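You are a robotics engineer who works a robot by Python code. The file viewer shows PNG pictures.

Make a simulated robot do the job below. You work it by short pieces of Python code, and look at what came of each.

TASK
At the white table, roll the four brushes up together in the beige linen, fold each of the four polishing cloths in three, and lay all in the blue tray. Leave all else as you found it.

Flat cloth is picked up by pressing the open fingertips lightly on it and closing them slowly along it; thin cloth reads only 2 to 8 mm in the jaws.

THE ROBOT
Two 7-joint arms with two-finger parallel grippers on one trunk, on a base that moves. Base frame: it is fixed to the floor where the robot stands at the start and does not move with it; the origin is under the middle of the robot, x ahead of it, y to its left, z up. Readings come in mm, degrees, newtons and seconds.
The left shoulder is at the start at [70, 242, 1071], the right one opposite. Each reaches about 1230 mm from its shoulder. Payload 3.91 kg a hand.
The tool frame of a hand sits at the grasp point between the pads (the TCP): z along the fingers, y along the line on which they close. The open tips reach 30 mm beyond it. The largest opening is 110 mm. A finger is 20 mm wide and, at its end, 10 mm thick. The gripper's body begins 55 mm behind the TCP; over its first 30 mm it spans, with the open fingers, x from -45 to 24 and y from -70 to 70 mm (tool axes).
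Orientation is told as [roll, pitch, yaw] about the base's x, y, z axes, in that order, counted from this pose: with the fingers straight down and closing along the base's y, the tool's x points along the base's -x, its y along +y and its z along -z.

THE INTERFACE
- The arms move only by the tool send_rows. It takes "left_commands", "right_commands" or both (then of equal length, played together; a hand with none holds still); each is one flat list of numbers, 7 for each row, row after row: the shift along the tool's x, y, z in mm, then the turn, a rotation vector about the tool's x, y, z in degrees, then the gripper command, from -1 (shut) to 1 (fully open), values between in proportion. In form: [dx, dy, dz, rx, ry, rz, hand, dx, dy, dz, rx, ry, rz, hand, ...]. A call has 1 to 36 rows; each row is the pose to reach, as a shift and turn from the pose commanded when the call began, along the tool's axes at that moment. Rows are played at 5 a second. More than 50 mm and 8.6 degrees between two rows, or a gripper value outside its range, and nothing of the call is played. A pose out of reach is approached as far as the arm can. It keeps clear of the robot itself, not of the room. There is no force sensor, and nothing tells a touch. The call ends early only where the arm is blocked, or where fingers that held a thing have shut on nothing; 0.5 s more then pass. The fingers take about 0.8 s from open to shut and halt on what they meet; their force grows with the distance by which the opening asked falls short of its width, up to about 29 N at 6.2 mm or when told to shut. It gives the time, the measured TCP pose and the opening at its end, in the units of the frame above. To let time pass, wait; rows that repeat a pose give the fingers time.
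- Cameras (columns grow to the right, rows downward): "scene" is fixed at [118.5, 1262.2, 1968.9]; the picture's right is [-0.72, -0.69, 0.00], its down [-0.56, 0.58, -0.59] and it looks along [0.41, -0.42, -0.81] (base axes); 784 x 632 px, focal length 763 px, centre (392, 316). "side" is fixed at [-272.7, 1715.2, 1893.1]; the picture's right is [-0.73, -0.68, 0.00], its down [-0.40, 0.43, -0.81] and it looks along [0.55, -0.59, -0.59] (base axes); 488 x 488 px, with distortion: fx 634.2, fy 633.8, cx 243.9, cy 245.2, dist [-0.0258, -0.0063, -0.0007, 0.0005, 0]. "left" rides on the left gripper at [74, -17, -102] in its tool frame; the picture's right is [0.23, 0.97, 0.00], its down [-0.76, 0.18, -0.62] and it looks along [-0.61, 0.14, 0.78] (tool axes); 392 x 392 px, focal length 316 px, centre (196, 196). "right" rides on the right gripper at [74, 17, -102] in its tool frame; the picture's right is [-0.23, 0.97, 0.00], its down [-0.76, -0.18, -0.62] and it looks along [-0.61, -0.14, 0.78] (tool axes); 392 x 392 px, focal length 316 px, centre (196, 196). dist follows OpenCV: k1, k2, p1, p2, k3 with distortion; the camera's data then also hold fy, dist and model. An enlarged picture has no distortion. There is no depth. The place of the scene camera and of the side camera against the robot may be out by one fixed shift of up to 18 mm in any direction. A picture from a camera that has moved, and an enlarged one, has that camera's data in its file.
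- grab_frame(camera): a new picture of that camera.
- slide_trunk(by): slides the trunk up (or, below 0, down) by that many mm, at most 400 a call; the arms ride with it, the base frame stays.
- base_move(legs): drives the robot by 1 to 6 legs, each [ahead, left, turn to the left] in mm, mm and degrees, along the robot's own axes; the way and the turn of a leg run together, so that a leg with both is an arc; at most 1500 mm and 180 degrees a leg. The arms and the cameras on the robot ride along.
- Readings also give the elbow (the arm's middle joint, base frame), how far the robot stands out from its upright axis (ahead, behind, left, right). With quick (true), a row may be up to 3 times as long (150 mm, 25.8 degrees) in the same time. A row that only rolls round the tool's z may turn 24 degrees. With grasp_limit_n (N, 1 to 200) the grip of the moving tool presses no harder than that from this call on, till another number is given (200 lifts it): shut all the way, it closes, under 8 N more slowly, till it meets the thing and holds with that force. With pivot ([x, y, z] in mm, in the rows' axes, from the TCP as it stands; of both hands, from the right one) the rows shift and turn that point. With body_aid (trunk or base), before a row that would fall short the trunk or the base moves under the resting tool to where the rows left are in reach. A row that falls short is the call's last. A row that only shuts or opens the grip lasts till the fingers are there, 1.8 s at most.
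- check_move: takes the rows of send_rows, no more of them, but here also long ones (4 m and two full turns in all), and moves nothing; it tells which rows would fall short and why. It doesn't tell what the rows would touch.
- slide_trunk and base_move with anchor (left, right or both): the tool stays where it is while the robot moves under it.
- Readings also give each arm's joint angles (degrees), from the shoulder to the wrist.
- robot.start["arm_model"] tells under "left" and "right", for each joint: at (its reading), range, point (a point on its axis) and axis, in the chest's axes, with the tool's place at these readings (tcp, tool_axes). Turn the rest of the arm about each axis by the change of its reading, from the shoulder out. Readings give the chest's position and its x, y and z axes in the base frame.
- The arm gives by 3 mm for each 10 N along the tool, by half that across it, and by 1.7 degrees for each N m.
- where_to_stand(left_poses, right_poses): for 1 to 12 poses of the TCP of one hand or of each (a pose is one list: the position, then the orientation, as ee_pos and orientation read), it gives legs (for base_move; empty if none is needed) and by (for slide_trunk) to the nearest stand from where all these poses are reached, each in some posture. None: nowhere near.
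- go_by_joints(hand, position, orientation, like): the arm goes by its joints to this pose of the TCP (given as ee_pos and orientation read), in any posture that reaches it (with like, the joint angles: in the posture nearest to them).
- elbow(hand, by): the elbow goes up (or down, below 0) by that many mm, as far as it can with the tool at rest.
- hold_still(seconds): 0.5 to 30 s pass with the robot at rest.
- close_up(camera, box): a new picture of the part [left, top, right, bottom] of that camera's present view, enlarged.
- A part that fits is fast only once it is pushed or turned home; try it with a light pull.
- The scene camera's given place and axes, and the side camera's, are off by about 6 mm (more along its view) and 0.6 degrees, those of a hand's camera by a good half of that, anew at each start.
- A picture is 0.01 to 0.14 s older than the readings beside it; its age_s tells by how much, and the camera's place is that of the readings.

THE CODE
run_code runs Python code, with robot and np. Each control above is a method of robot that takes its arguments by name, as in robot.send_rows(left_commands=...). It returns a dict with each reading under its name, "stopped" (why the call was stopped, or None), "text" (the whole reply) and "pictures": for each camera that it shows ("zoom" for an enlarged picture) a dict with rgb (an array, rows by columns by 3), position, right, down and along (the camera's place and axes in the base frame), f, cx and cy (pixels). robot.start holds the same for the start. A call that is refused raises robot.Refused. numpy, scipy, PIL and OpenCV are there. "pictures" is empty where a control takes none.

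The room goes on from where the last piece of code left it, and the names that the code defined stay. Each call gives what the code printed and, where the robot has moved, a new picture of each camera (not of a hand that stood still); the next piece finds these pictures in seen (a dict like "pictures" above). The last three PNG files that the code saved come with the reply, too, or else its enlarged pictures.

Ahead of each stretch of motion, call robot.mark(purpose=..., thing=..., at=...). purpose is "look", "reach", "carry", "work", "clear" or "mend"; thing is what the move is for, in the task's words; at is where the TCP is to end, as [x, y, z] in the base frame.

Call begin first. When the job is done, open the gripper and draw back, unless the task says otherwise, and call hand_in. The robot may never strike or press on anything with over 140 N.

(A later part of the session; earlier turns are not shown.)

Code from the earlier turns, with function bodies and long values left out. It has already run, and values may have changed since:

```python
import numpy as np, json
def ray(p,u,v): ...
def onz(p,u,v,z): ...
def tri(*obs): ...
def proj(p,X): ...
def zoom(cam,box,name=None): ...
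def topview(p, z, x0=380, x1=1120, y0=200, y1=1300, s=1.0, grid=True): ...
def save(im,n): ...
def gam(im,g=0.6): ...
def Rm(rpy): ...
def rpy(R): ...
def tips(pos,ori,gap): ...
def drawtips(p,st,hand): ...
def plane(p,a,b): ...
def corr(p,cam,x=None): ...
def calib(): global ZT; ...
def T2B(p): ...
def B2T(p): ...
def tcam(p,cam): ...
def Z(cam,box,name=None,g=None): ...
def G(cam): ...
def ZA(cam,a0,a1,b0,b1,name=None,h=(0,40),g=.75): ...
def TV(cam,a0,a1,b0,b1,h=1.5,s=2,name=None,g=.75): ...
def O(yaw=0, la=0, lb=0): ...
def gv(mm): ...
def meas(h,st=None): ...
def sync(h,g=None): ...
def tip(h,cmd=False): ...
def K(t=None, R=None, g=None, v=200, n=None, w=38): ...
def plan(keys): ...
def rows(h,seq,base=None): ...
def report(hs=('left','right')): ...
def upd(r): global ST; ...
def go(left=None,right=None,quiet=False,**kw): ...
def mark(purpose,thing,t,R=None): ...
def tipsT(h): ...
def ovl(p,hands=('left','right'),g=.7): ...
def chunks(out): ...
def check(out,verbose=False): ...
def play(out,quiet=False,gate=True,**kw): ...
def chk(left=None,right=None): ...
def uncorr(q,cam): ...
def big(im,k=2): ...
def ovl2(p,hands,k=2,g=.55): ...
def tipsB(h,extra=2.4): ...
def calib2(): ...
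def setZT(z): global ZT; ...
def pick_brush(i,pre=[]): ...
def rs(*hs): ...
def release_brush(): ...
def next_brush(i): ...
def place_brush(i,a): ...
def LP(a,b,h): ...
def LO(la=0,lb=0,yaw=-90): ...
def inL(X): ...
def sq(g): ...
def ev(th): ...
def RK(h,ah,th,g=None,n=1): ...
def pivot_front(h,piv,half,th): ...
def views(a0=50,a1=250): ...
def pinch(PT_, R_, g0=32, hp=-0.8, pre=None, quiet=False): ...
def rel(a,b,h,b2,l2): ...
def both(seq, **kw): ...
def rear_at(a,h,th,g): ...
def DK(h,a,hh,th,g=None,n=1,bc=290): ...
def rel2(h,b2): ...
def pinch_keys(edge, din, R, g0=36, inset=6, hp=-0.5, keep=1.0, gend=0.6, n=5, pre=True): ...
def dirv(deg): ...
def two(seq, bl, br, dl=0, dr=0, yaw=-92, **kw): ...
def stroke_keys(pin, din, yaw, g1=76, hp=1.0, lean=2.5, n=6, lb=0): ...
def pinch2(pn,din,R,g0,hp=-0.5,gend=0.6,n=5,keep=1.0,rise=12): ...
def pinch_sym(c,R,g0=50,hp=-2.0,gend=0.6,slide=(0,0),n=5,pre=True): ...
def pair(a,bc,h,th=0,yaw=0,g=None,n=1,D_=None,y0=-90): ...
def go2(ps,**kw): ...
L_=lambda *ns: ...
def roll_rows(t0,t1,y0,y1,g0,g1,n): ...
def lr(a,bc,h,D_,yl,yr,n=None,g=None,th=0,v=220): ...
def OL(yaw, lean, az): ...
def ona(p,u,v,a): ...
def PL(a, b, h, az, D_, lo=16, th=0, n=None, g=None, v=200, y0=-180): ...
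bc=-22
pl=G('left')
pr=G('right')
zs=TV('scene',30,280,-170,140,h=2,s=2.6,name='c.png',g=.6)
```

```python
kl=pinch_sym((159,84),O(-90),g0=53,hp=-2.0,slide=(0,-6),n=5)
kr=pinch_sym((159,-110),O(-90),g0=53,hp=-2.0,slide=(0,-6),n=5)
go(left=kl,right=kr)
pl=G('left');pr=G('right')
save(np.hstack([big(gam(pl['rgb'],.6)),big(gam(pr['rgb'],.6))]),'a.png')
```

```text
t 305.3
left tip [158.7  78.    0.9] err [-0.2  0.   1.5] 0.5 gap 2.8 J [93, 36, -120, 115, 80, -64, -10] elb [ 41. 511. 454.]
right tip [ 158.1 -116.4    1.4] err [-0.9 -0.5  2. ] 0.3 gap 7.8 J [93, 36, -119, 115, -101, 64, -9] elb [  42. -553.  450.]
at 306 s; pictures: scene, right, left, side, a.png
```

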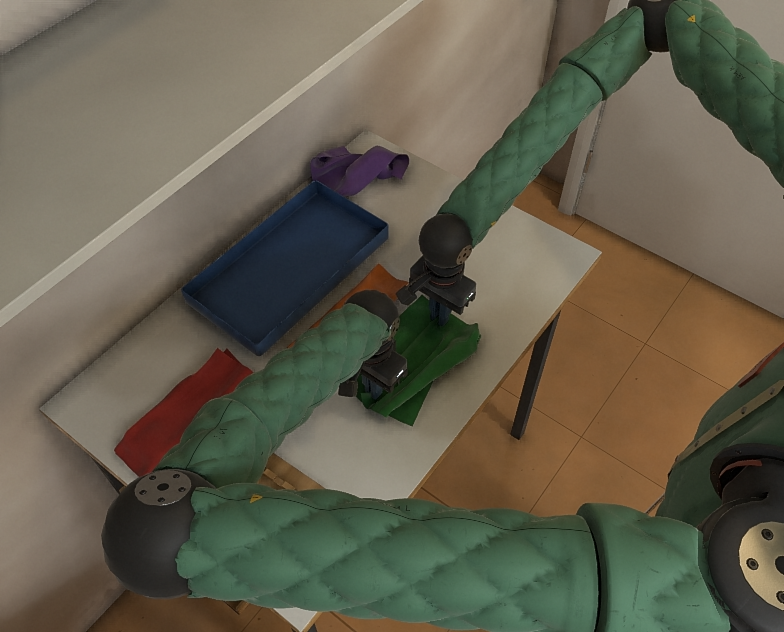

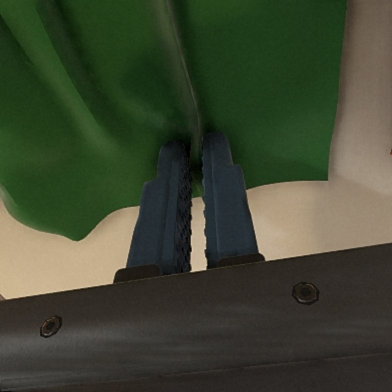

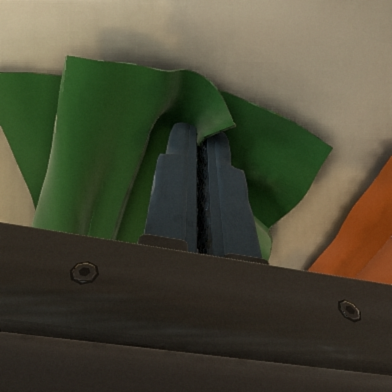

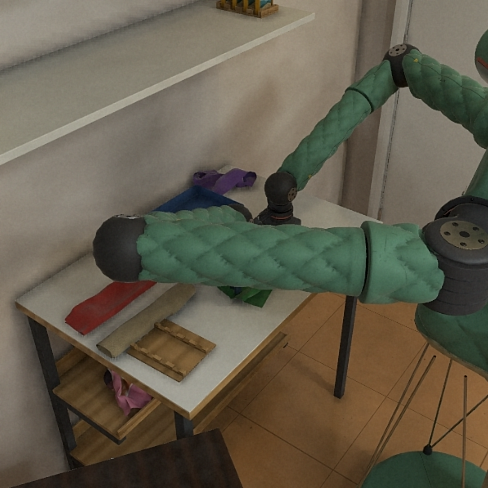

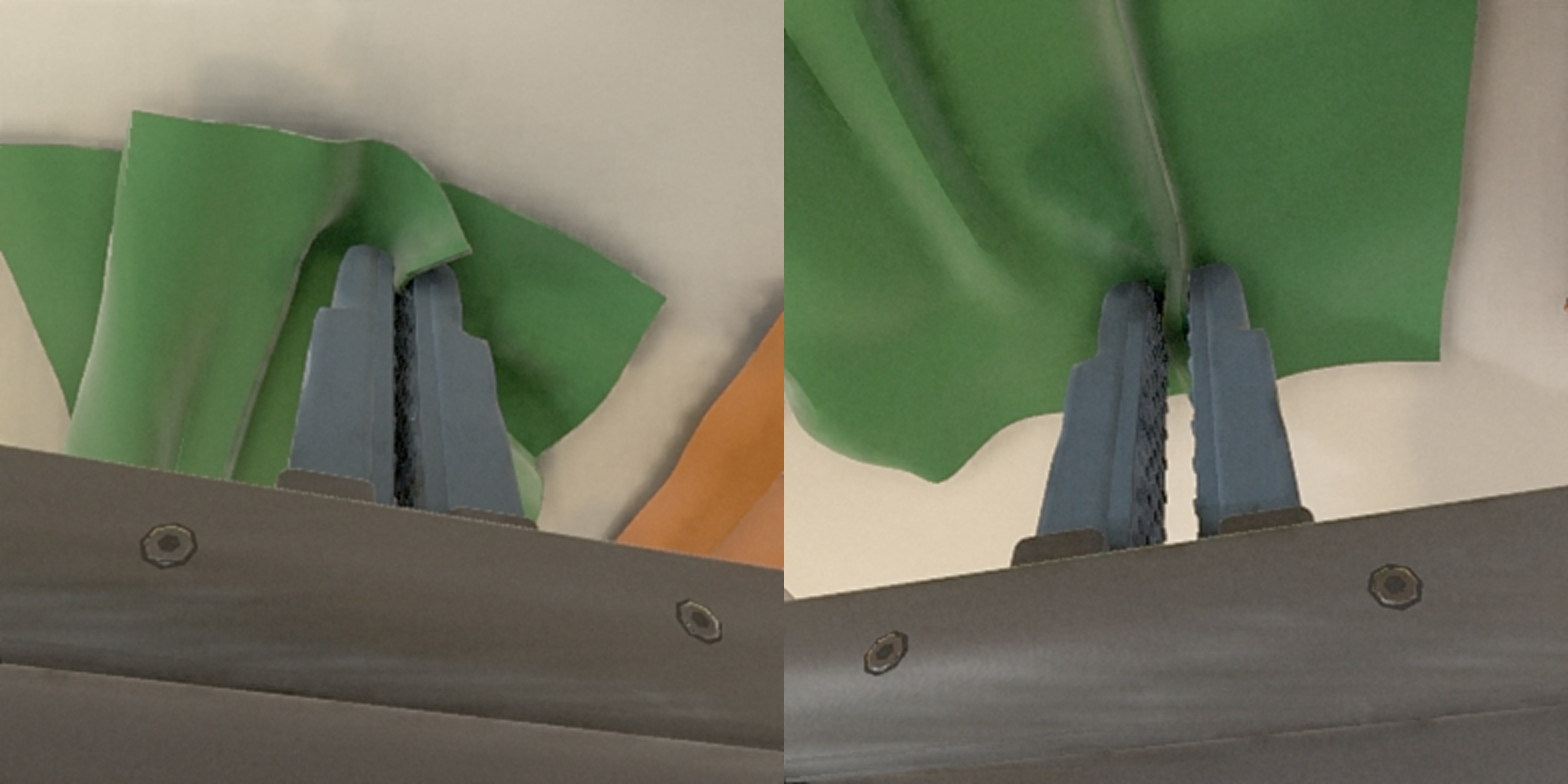

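```python
bc=-19;D=194
mark('work','green polishing cloth',[222,78,198],O(-90))
go2([pair(159,bc,12,n=2),pair(162,bc,50,n=2),pair(176,bc,115,n=2),pair(200,bc,172,n=2),pair(216,bc,194,n=1),pair(222,bc,198,n=2),pair(222,bc,198,n=2)])
pl=G('left');pr=G('right')
save(np.hstack([big(gam(pl['rgb'],.6)),big(gam(pr['rgb'],.6))]),'a.png')
zs=ZA('scene',180,260,-160,130,'c.png',h=(0,210),g=.6)
```

```text
t 308.2
left tip [222.2  78.  198.8] err [ 0.4 -0.   0.8] 0.5 gap 2.5 J [106, 37, -111, 112, 97, -75, -19] elb [ 20. 523. 552.]
right tip [ 222.  -116.5  198.8] err [ 0.  -0.5  0.8] 0.3 gap 3.1 J [105, 38, -110, 112, -84, 75, -18] elb [  22. -565.  548.]
at 309 s; pictures: scene, right, left, side, a.png, c.png
```

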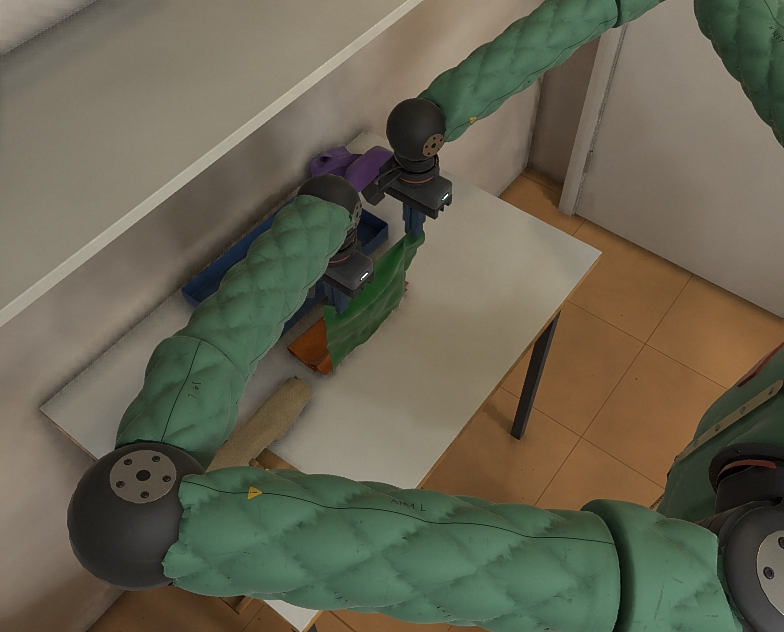

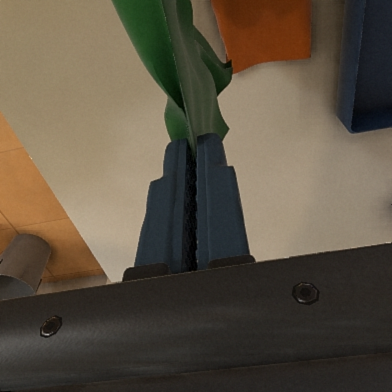

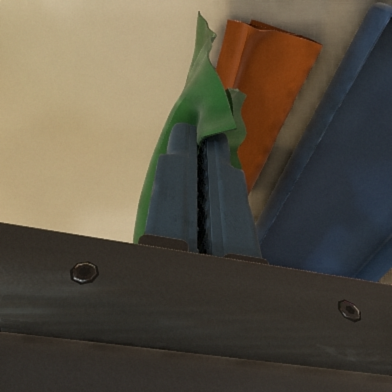

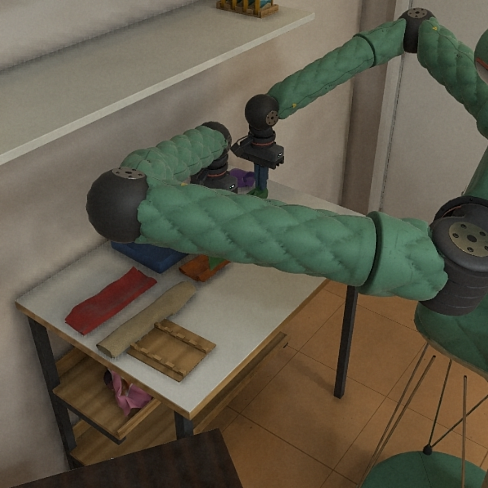

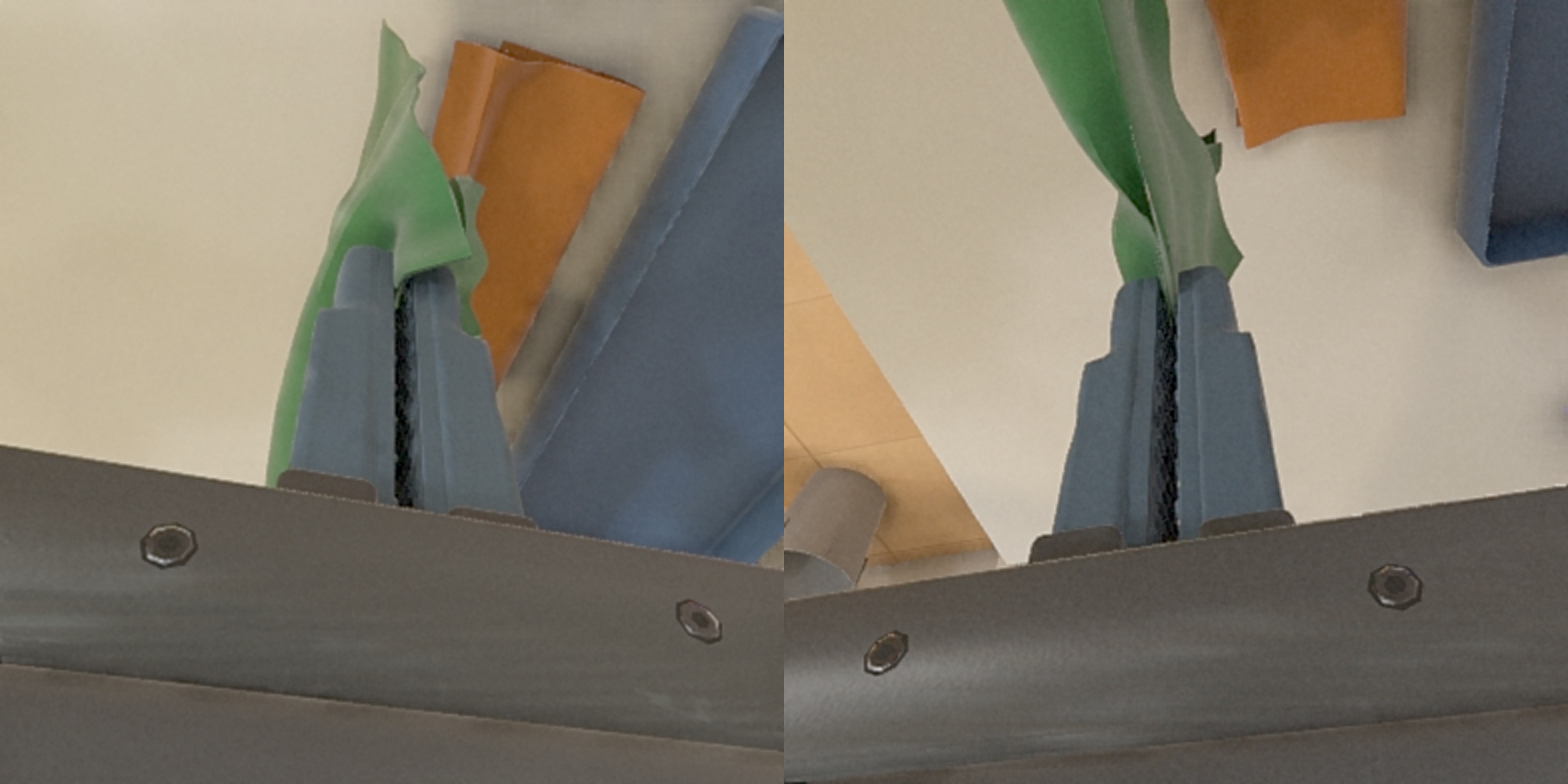

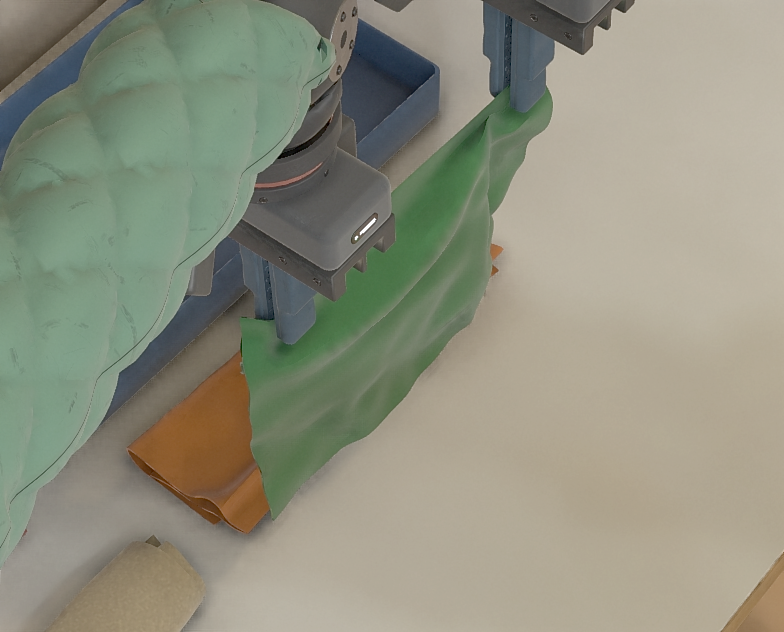

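```python
z2=Z('right',[140,20,270,150],None);save(big(gam(z2['rgb'],.5)),'b.png')
z1=ZA('scene',200,250,-150,-60,'a.png',h=(20,200),g=.55)
z3=ZA('side',200,250,-150,-60,None,h=(20,200));save(big(gam(z3['rgb'],.55)),'c.png')
pl=G('left')
print(tri((zs,273,519),(pl,385/2,20/2)))
```

```text
(array([211.4, 113.3,  69.2]), [0.8, 0.8])
at 310 s; pictures: b.png, a.png, c.png
```

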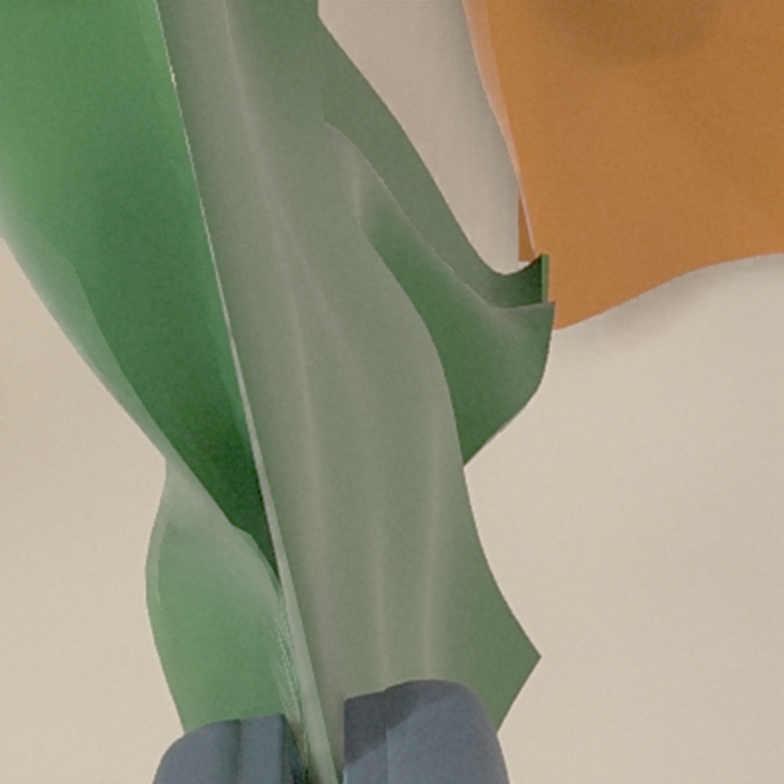

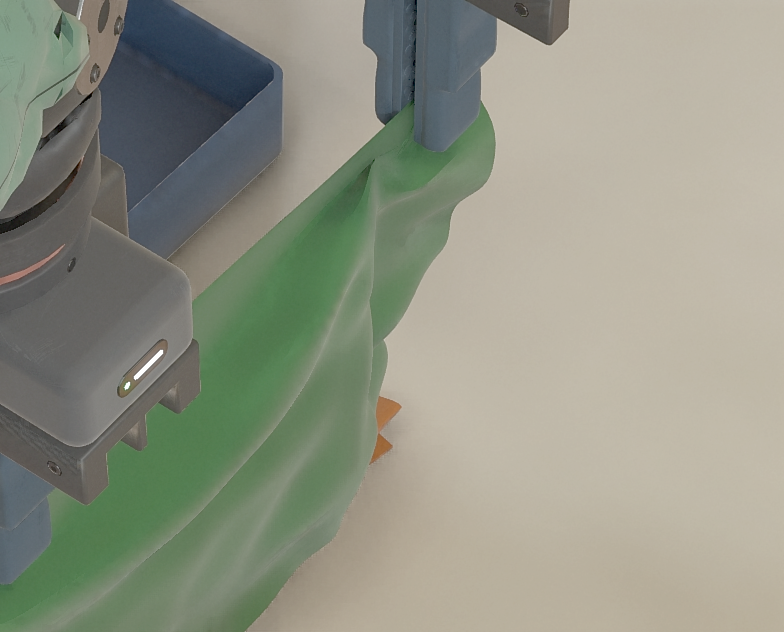

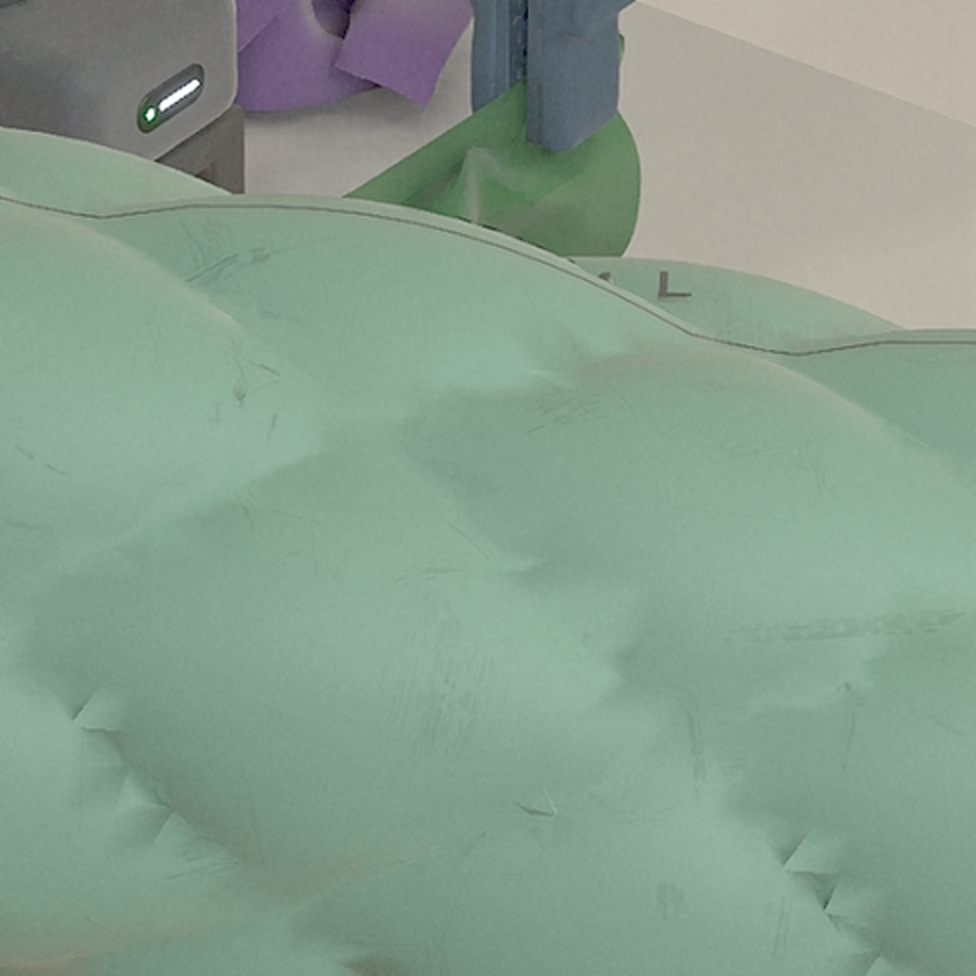

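```python
ae=226;D=197
mark('work','green polishing cloth',[ae-92,79,76],O(-90))
go2([pair(ae-da,bc,h,th) for da,h,th in [(0,176,0),(0,157,0),(7,145,0),(22,133,0),(43,118,0),(66,99,0),(84,83,4),(92,76,8)]])
zs=ZA('scene',100,250,-160,130,'c.png',h=(0,80),g=.6)
pl=G('left');pr=G('right')
save(np.hstack([big(gam(pl['rgb'],.6)),big(gam(pr['rgb'],.6))]),'a.png')
save(np.hstack([gam(topview(pl,1.5,80,280,-170,140,2.4),.6),gam(topview(pr,1.5,80,280,-170,140,2.4),.6)]),'b.png')
```

```text
t 312.2
left tip [134.  79.  76.] err [ 0.  -0.5 -0. ] 0.3 gap 2.5 J [98, 37, -116, 117, 94, -70, -14] elb [ 29. 526. 488.]
right tip [ 133.3 -118.    76.6] err [-0.7 -0.5  0.6] 0.3 gap 3.1 J [97, 38, -115, 118, -87, 70, -14] elb [  30. -568.  484.]
at 312 s; pictures: scene, right, left, side, c.png, a.png, b.png
```

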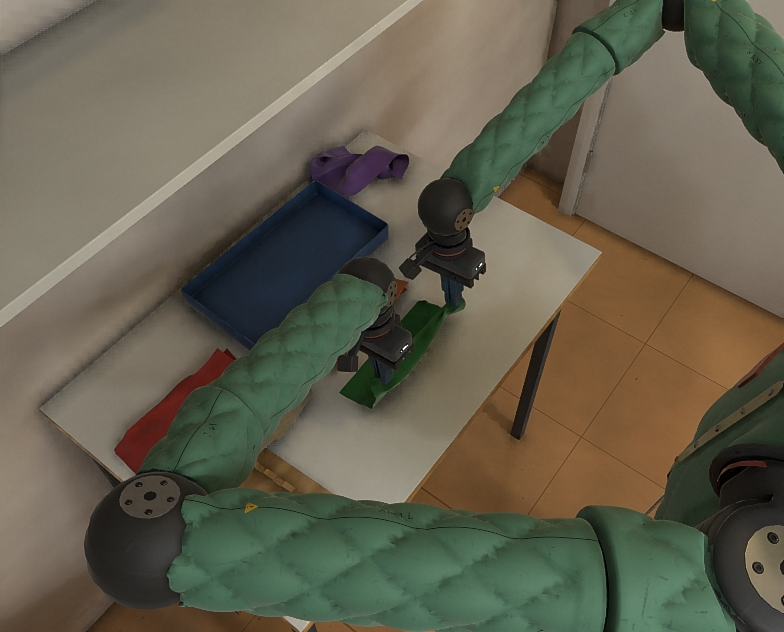

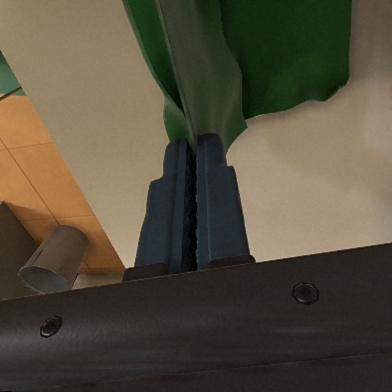

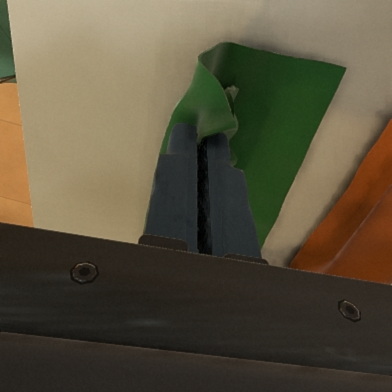

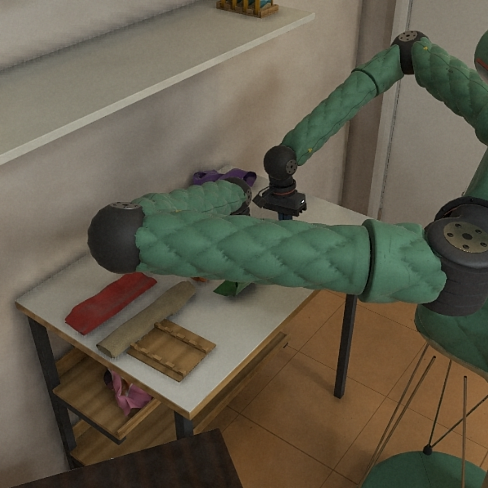

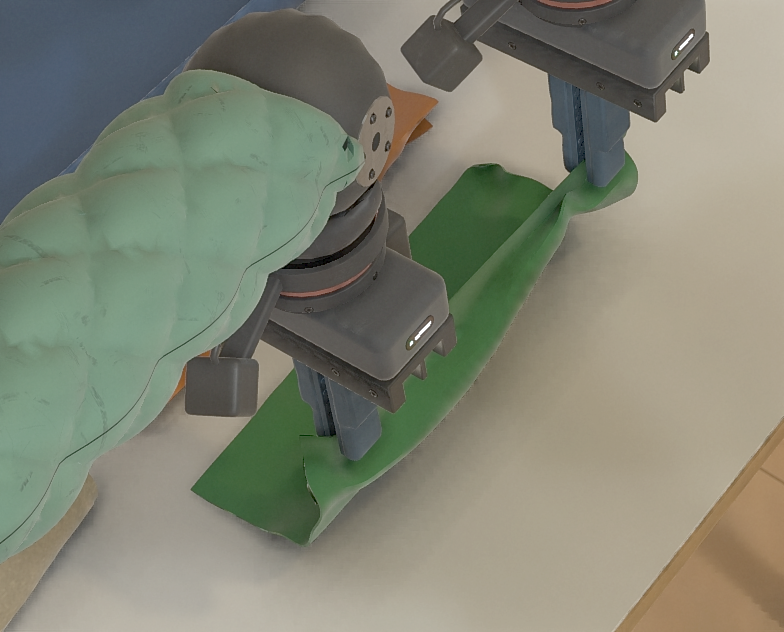

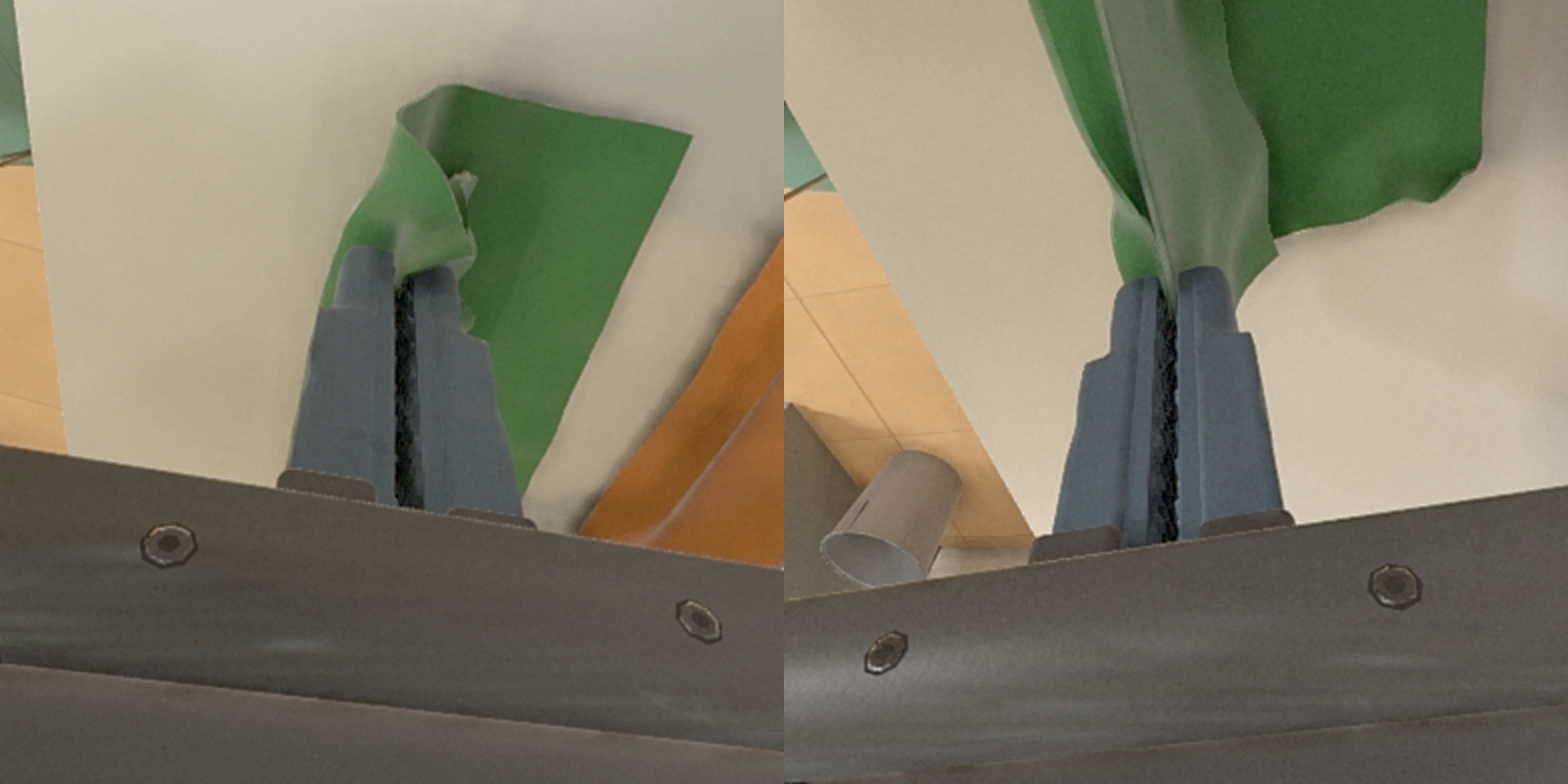

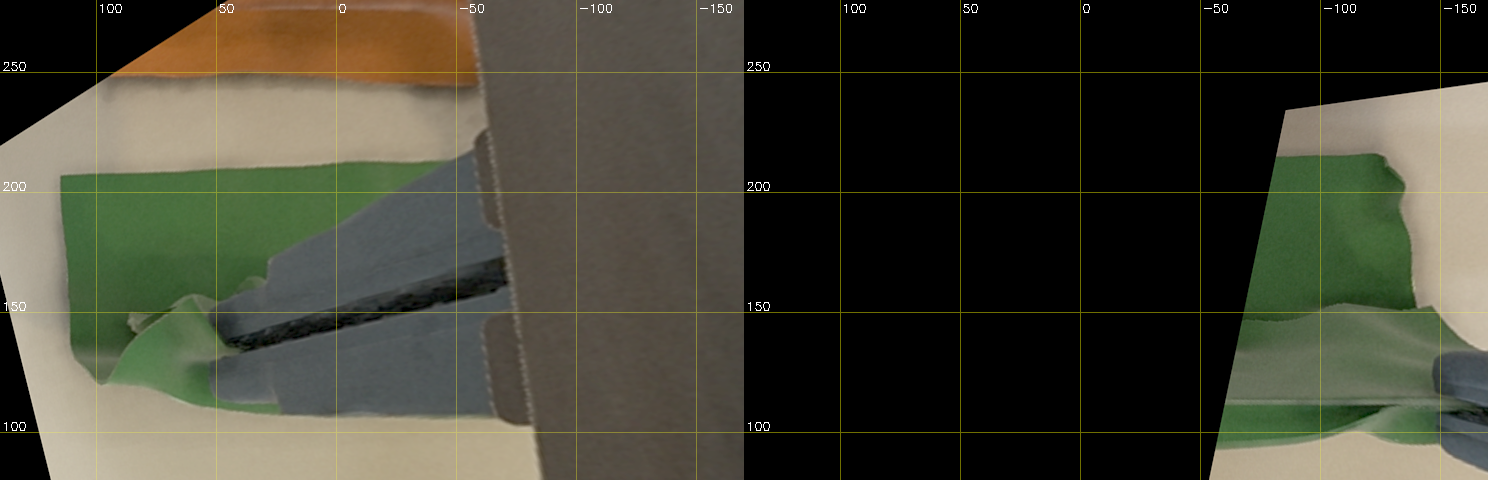

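```python
Ec=212
mark('work','green polishing cloth',[Ec-15,79,12],O(-90,33))
go2([pair(Ec-da,bc,h,th,yaw=y) for da,h,th,y in [(65,72,14,.7),(50,63,20,1.4),(35,50,26,2),(22,35,30,2.3),(14,21,33,2.3),(10,12,33,2.3)]])
zs=ZA('scene',100,250,-160,130,'c.png',h=(0,40),g=.6)
pl=G('left');pr=G('right')
save(np.hstack([big(gam(pl['rgb'],.6)),big(gam(pr['rgb'],.6))]),'a.png')
```

```text
t 314.1
left tip [197.2  79.3  13. ] err [-0.9 -0.1  1. ] 0.4 gap 2.5 J [89, 30, -114, 93, 117, -82, -34] elb [ 64. 469. 416.]
right tip [ 204.4 -117.    13.3] err [-1.5  0.5  1.2] 0.3 gap 3.1 J [88, 30, -114, 91, -64, 84, -38] elb [  71. -498.  414.]
at 314 s; pictures: scene, right, left, side, c.png, a.png
```

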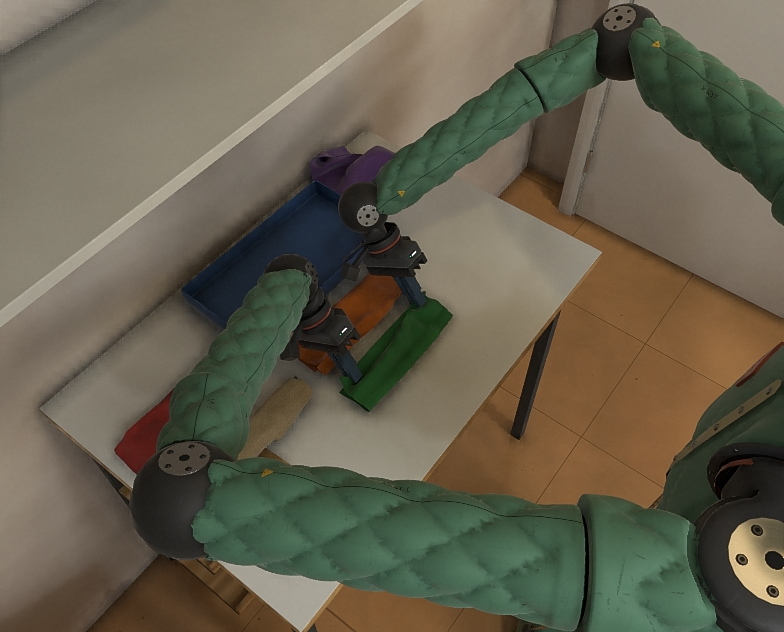

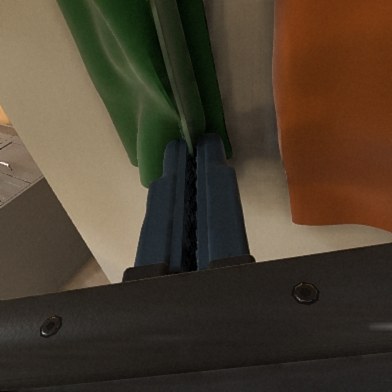

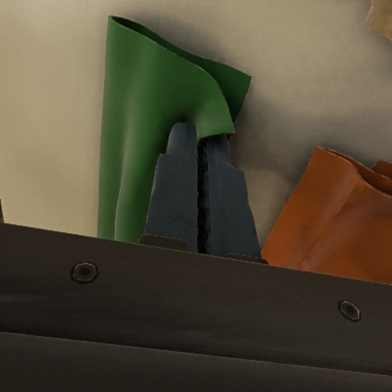

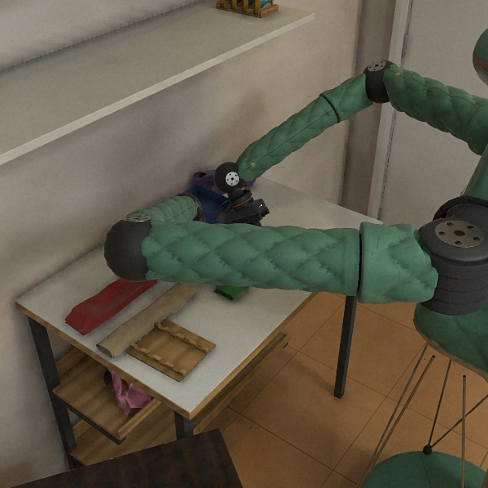

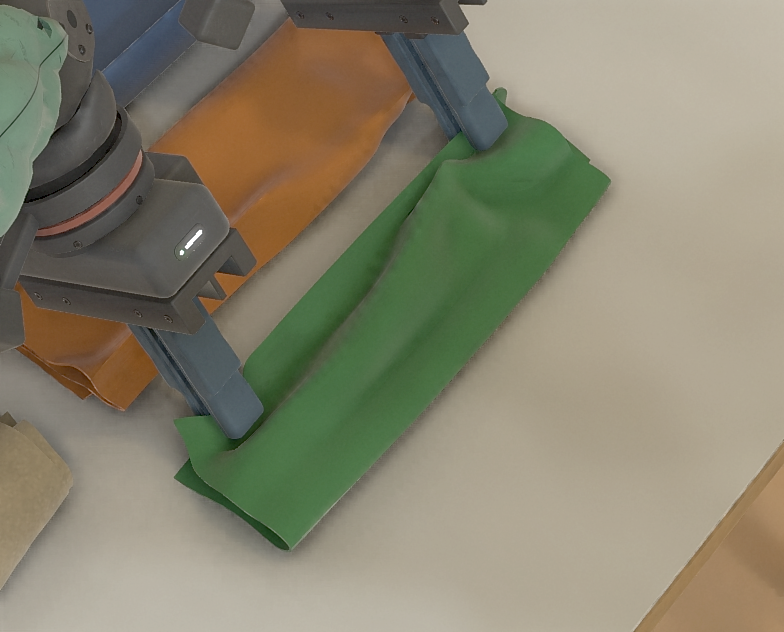

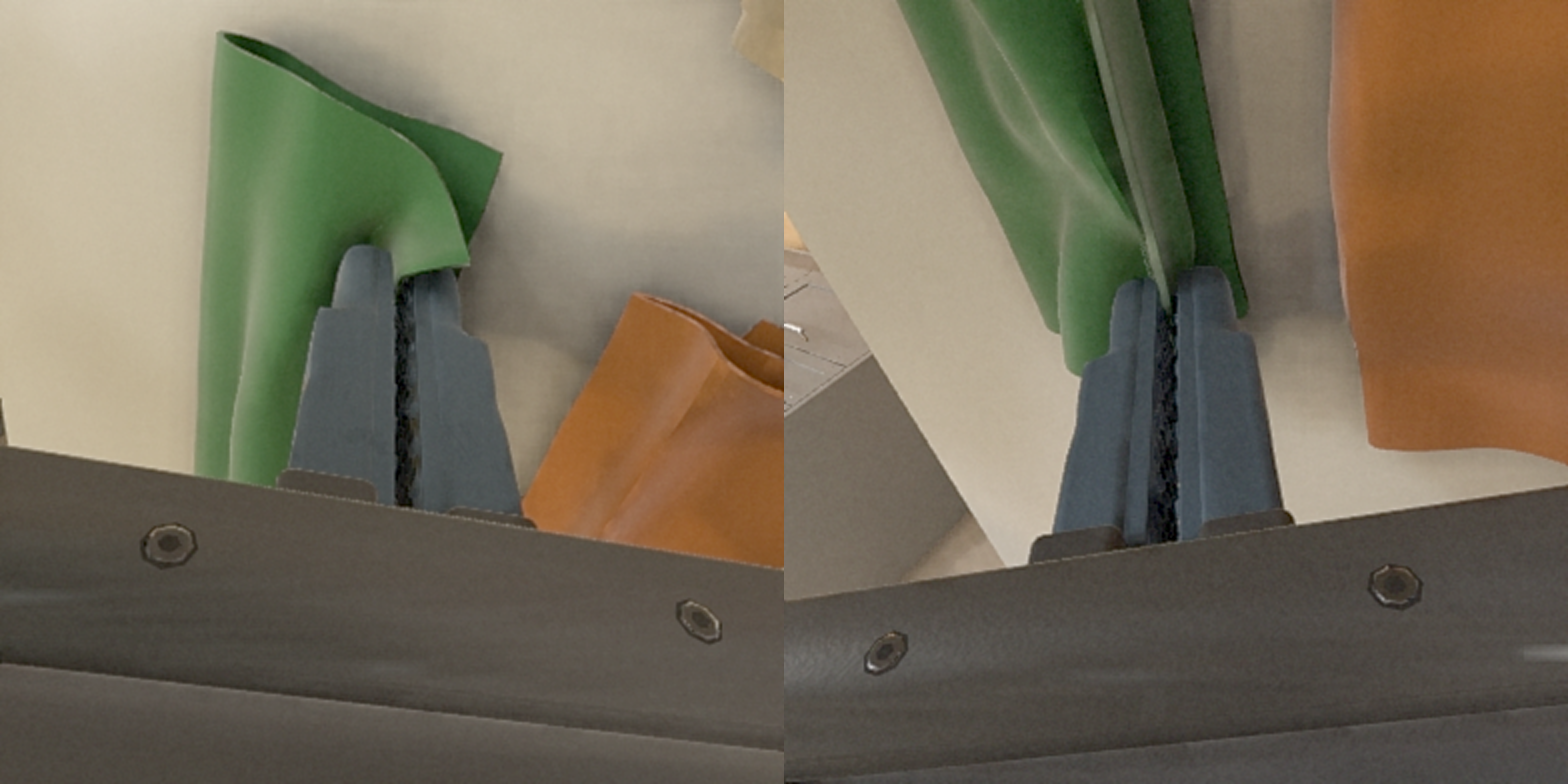

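```python
mark('clear','green polishing cloth',[245,79,80],O(-90,15))
go2([pair(Ec-da,bc,h,th,yaw=2.3,g=g) for da,h,th,g in [(6,11,33,8),(3,11,33,14),(-1,15,33,17),(-10,29,32,19),(-24,55,24,22),(-36,85,14,26)]])
zs=ZA('scene',410,600,-440,-220,'c.png',h=(0,60),g=.55)
zd=ZA('side',410,600,-440,-220,None,h=(0,60));save(big(gam(zd['rgb'],.55)),'b.png')
TV('scene',90,370,-170,140,h=4,s=2.4,name='a.png',g=.6)
```

```text
t 316.0
left tip [243.9  79.3  84.7] err [-0.1 -0.3 -0.3] 0.4 gap 25.5 J [96, 33, -114, 99, 105, -75, -27] elb [ 54. 487. 484.]
right tip [ 251.8 -117.7   85.1] err [-0.  -0.3  0.1] 0.3 gap 26.0 J [96, 33, -113, 98, -76, 77, -32] elb [  58. -523.  476.]
at 316 s; pictures: scene, right, left, side, c.png, b.png, a.png
```

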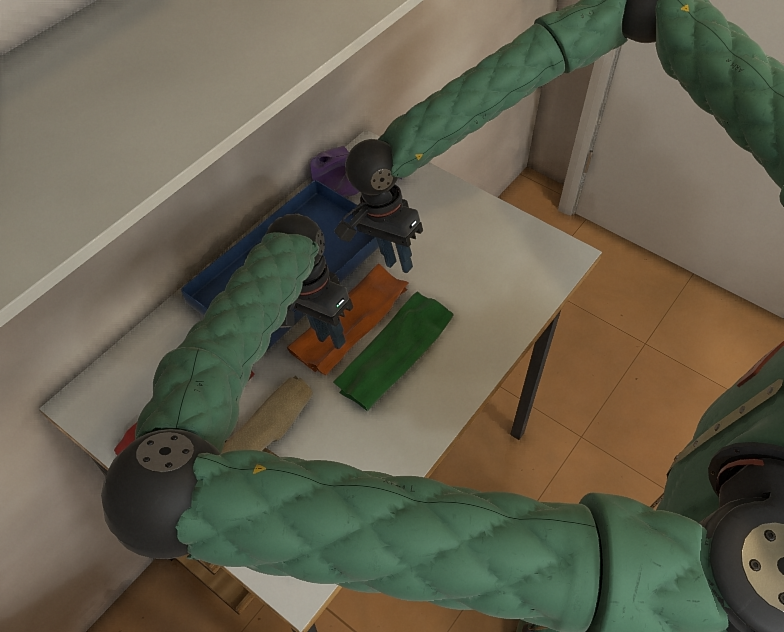

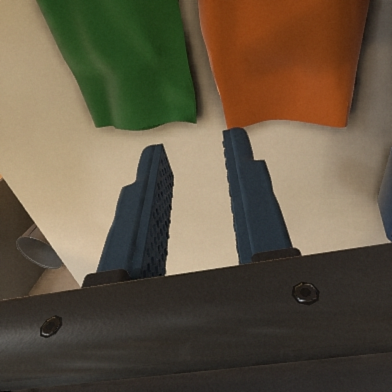

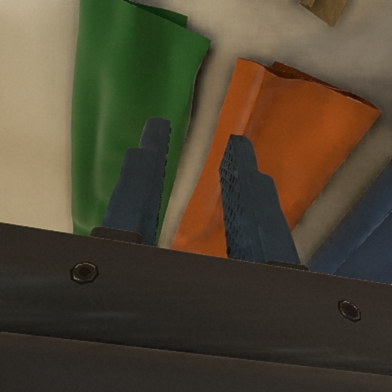

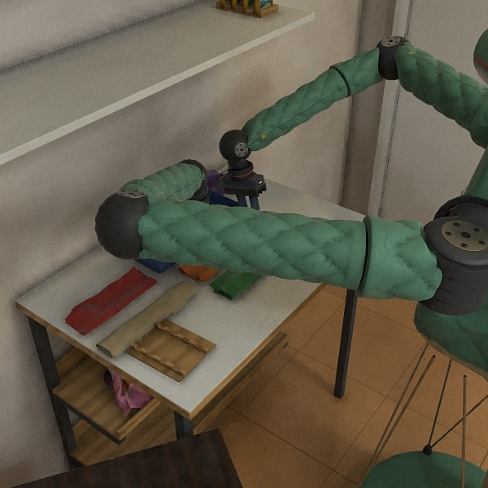

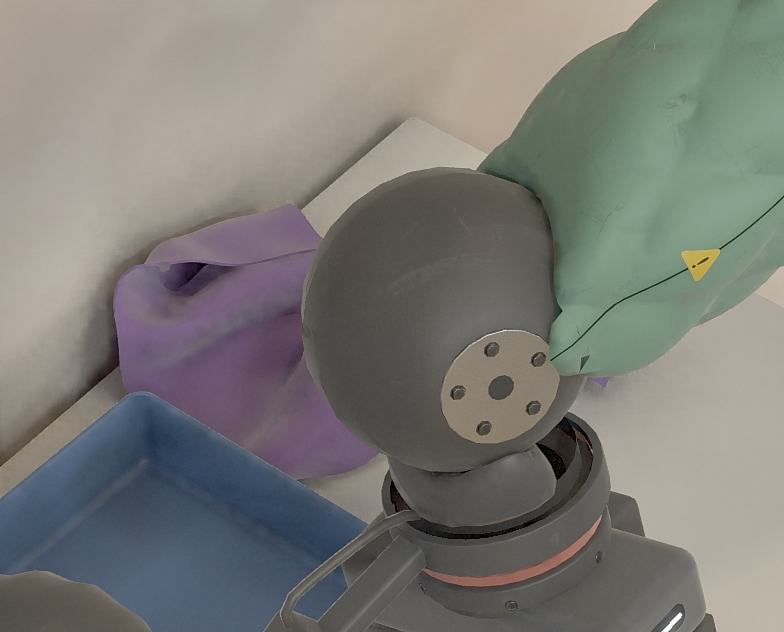

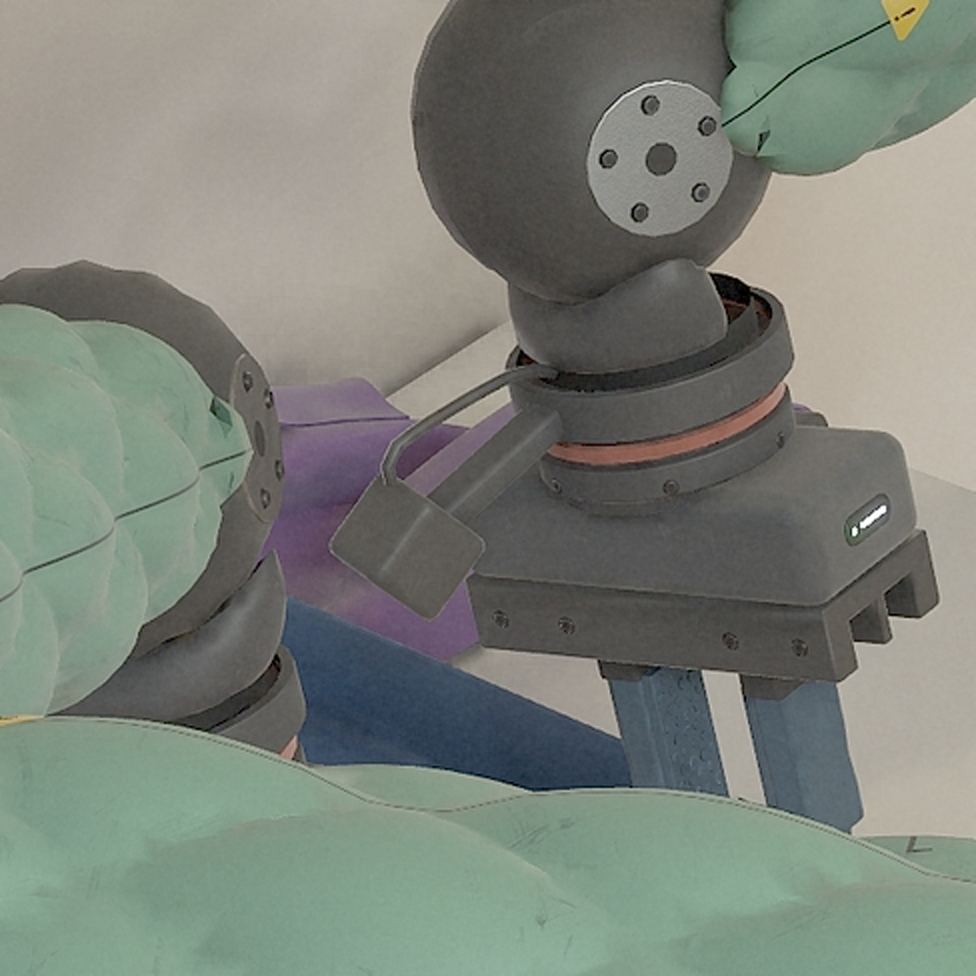

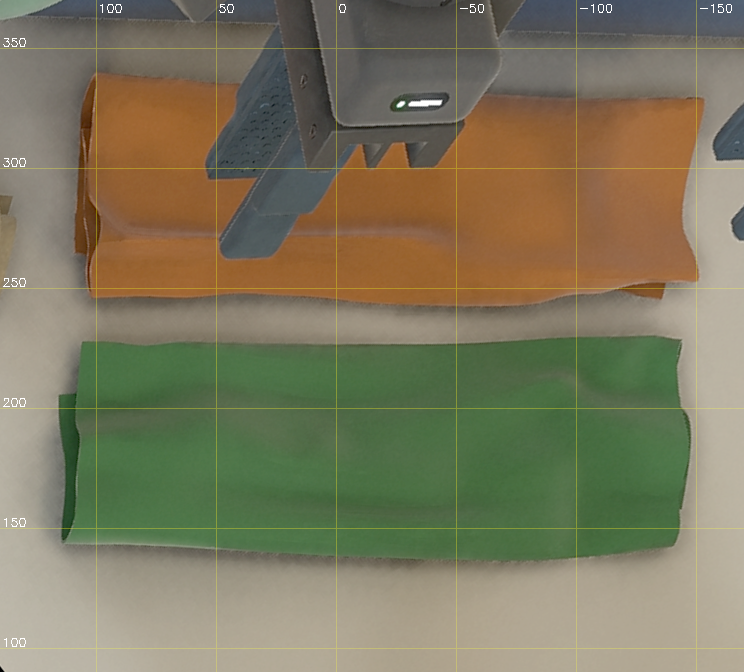

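```python
rs()
mark('reach','purple polishing cloth',[425,-350,105],O(-30))
go(right=[K([320,-250,115],O(-62,4),g=40,v=240),K([420,-350,110],O(-30,0),g=54,v=240)])
zs=ZA('scene',410,600,-440,-220,'c.png',h=(0,60),g=.55)
zd=ZA('side',410,600,-440,-220,None,h=(0,60));save(big(gam(zd['rgb'],.55)),'b.png')
pr=G('right');save(big(gam(pr['rgb'],.55)),'a.png')
```

```text
t 318.9
right tip [ 419.1 -351.   110.1] err [-0.9 -1.   0.1] 0.4 gap 54.0 J [96, 44, -110, 82, -84, 74, -112] elb [  -1. -610.  470.]
at 319 s; pictures: scene, right, side, c.png, b.png, a.png
```

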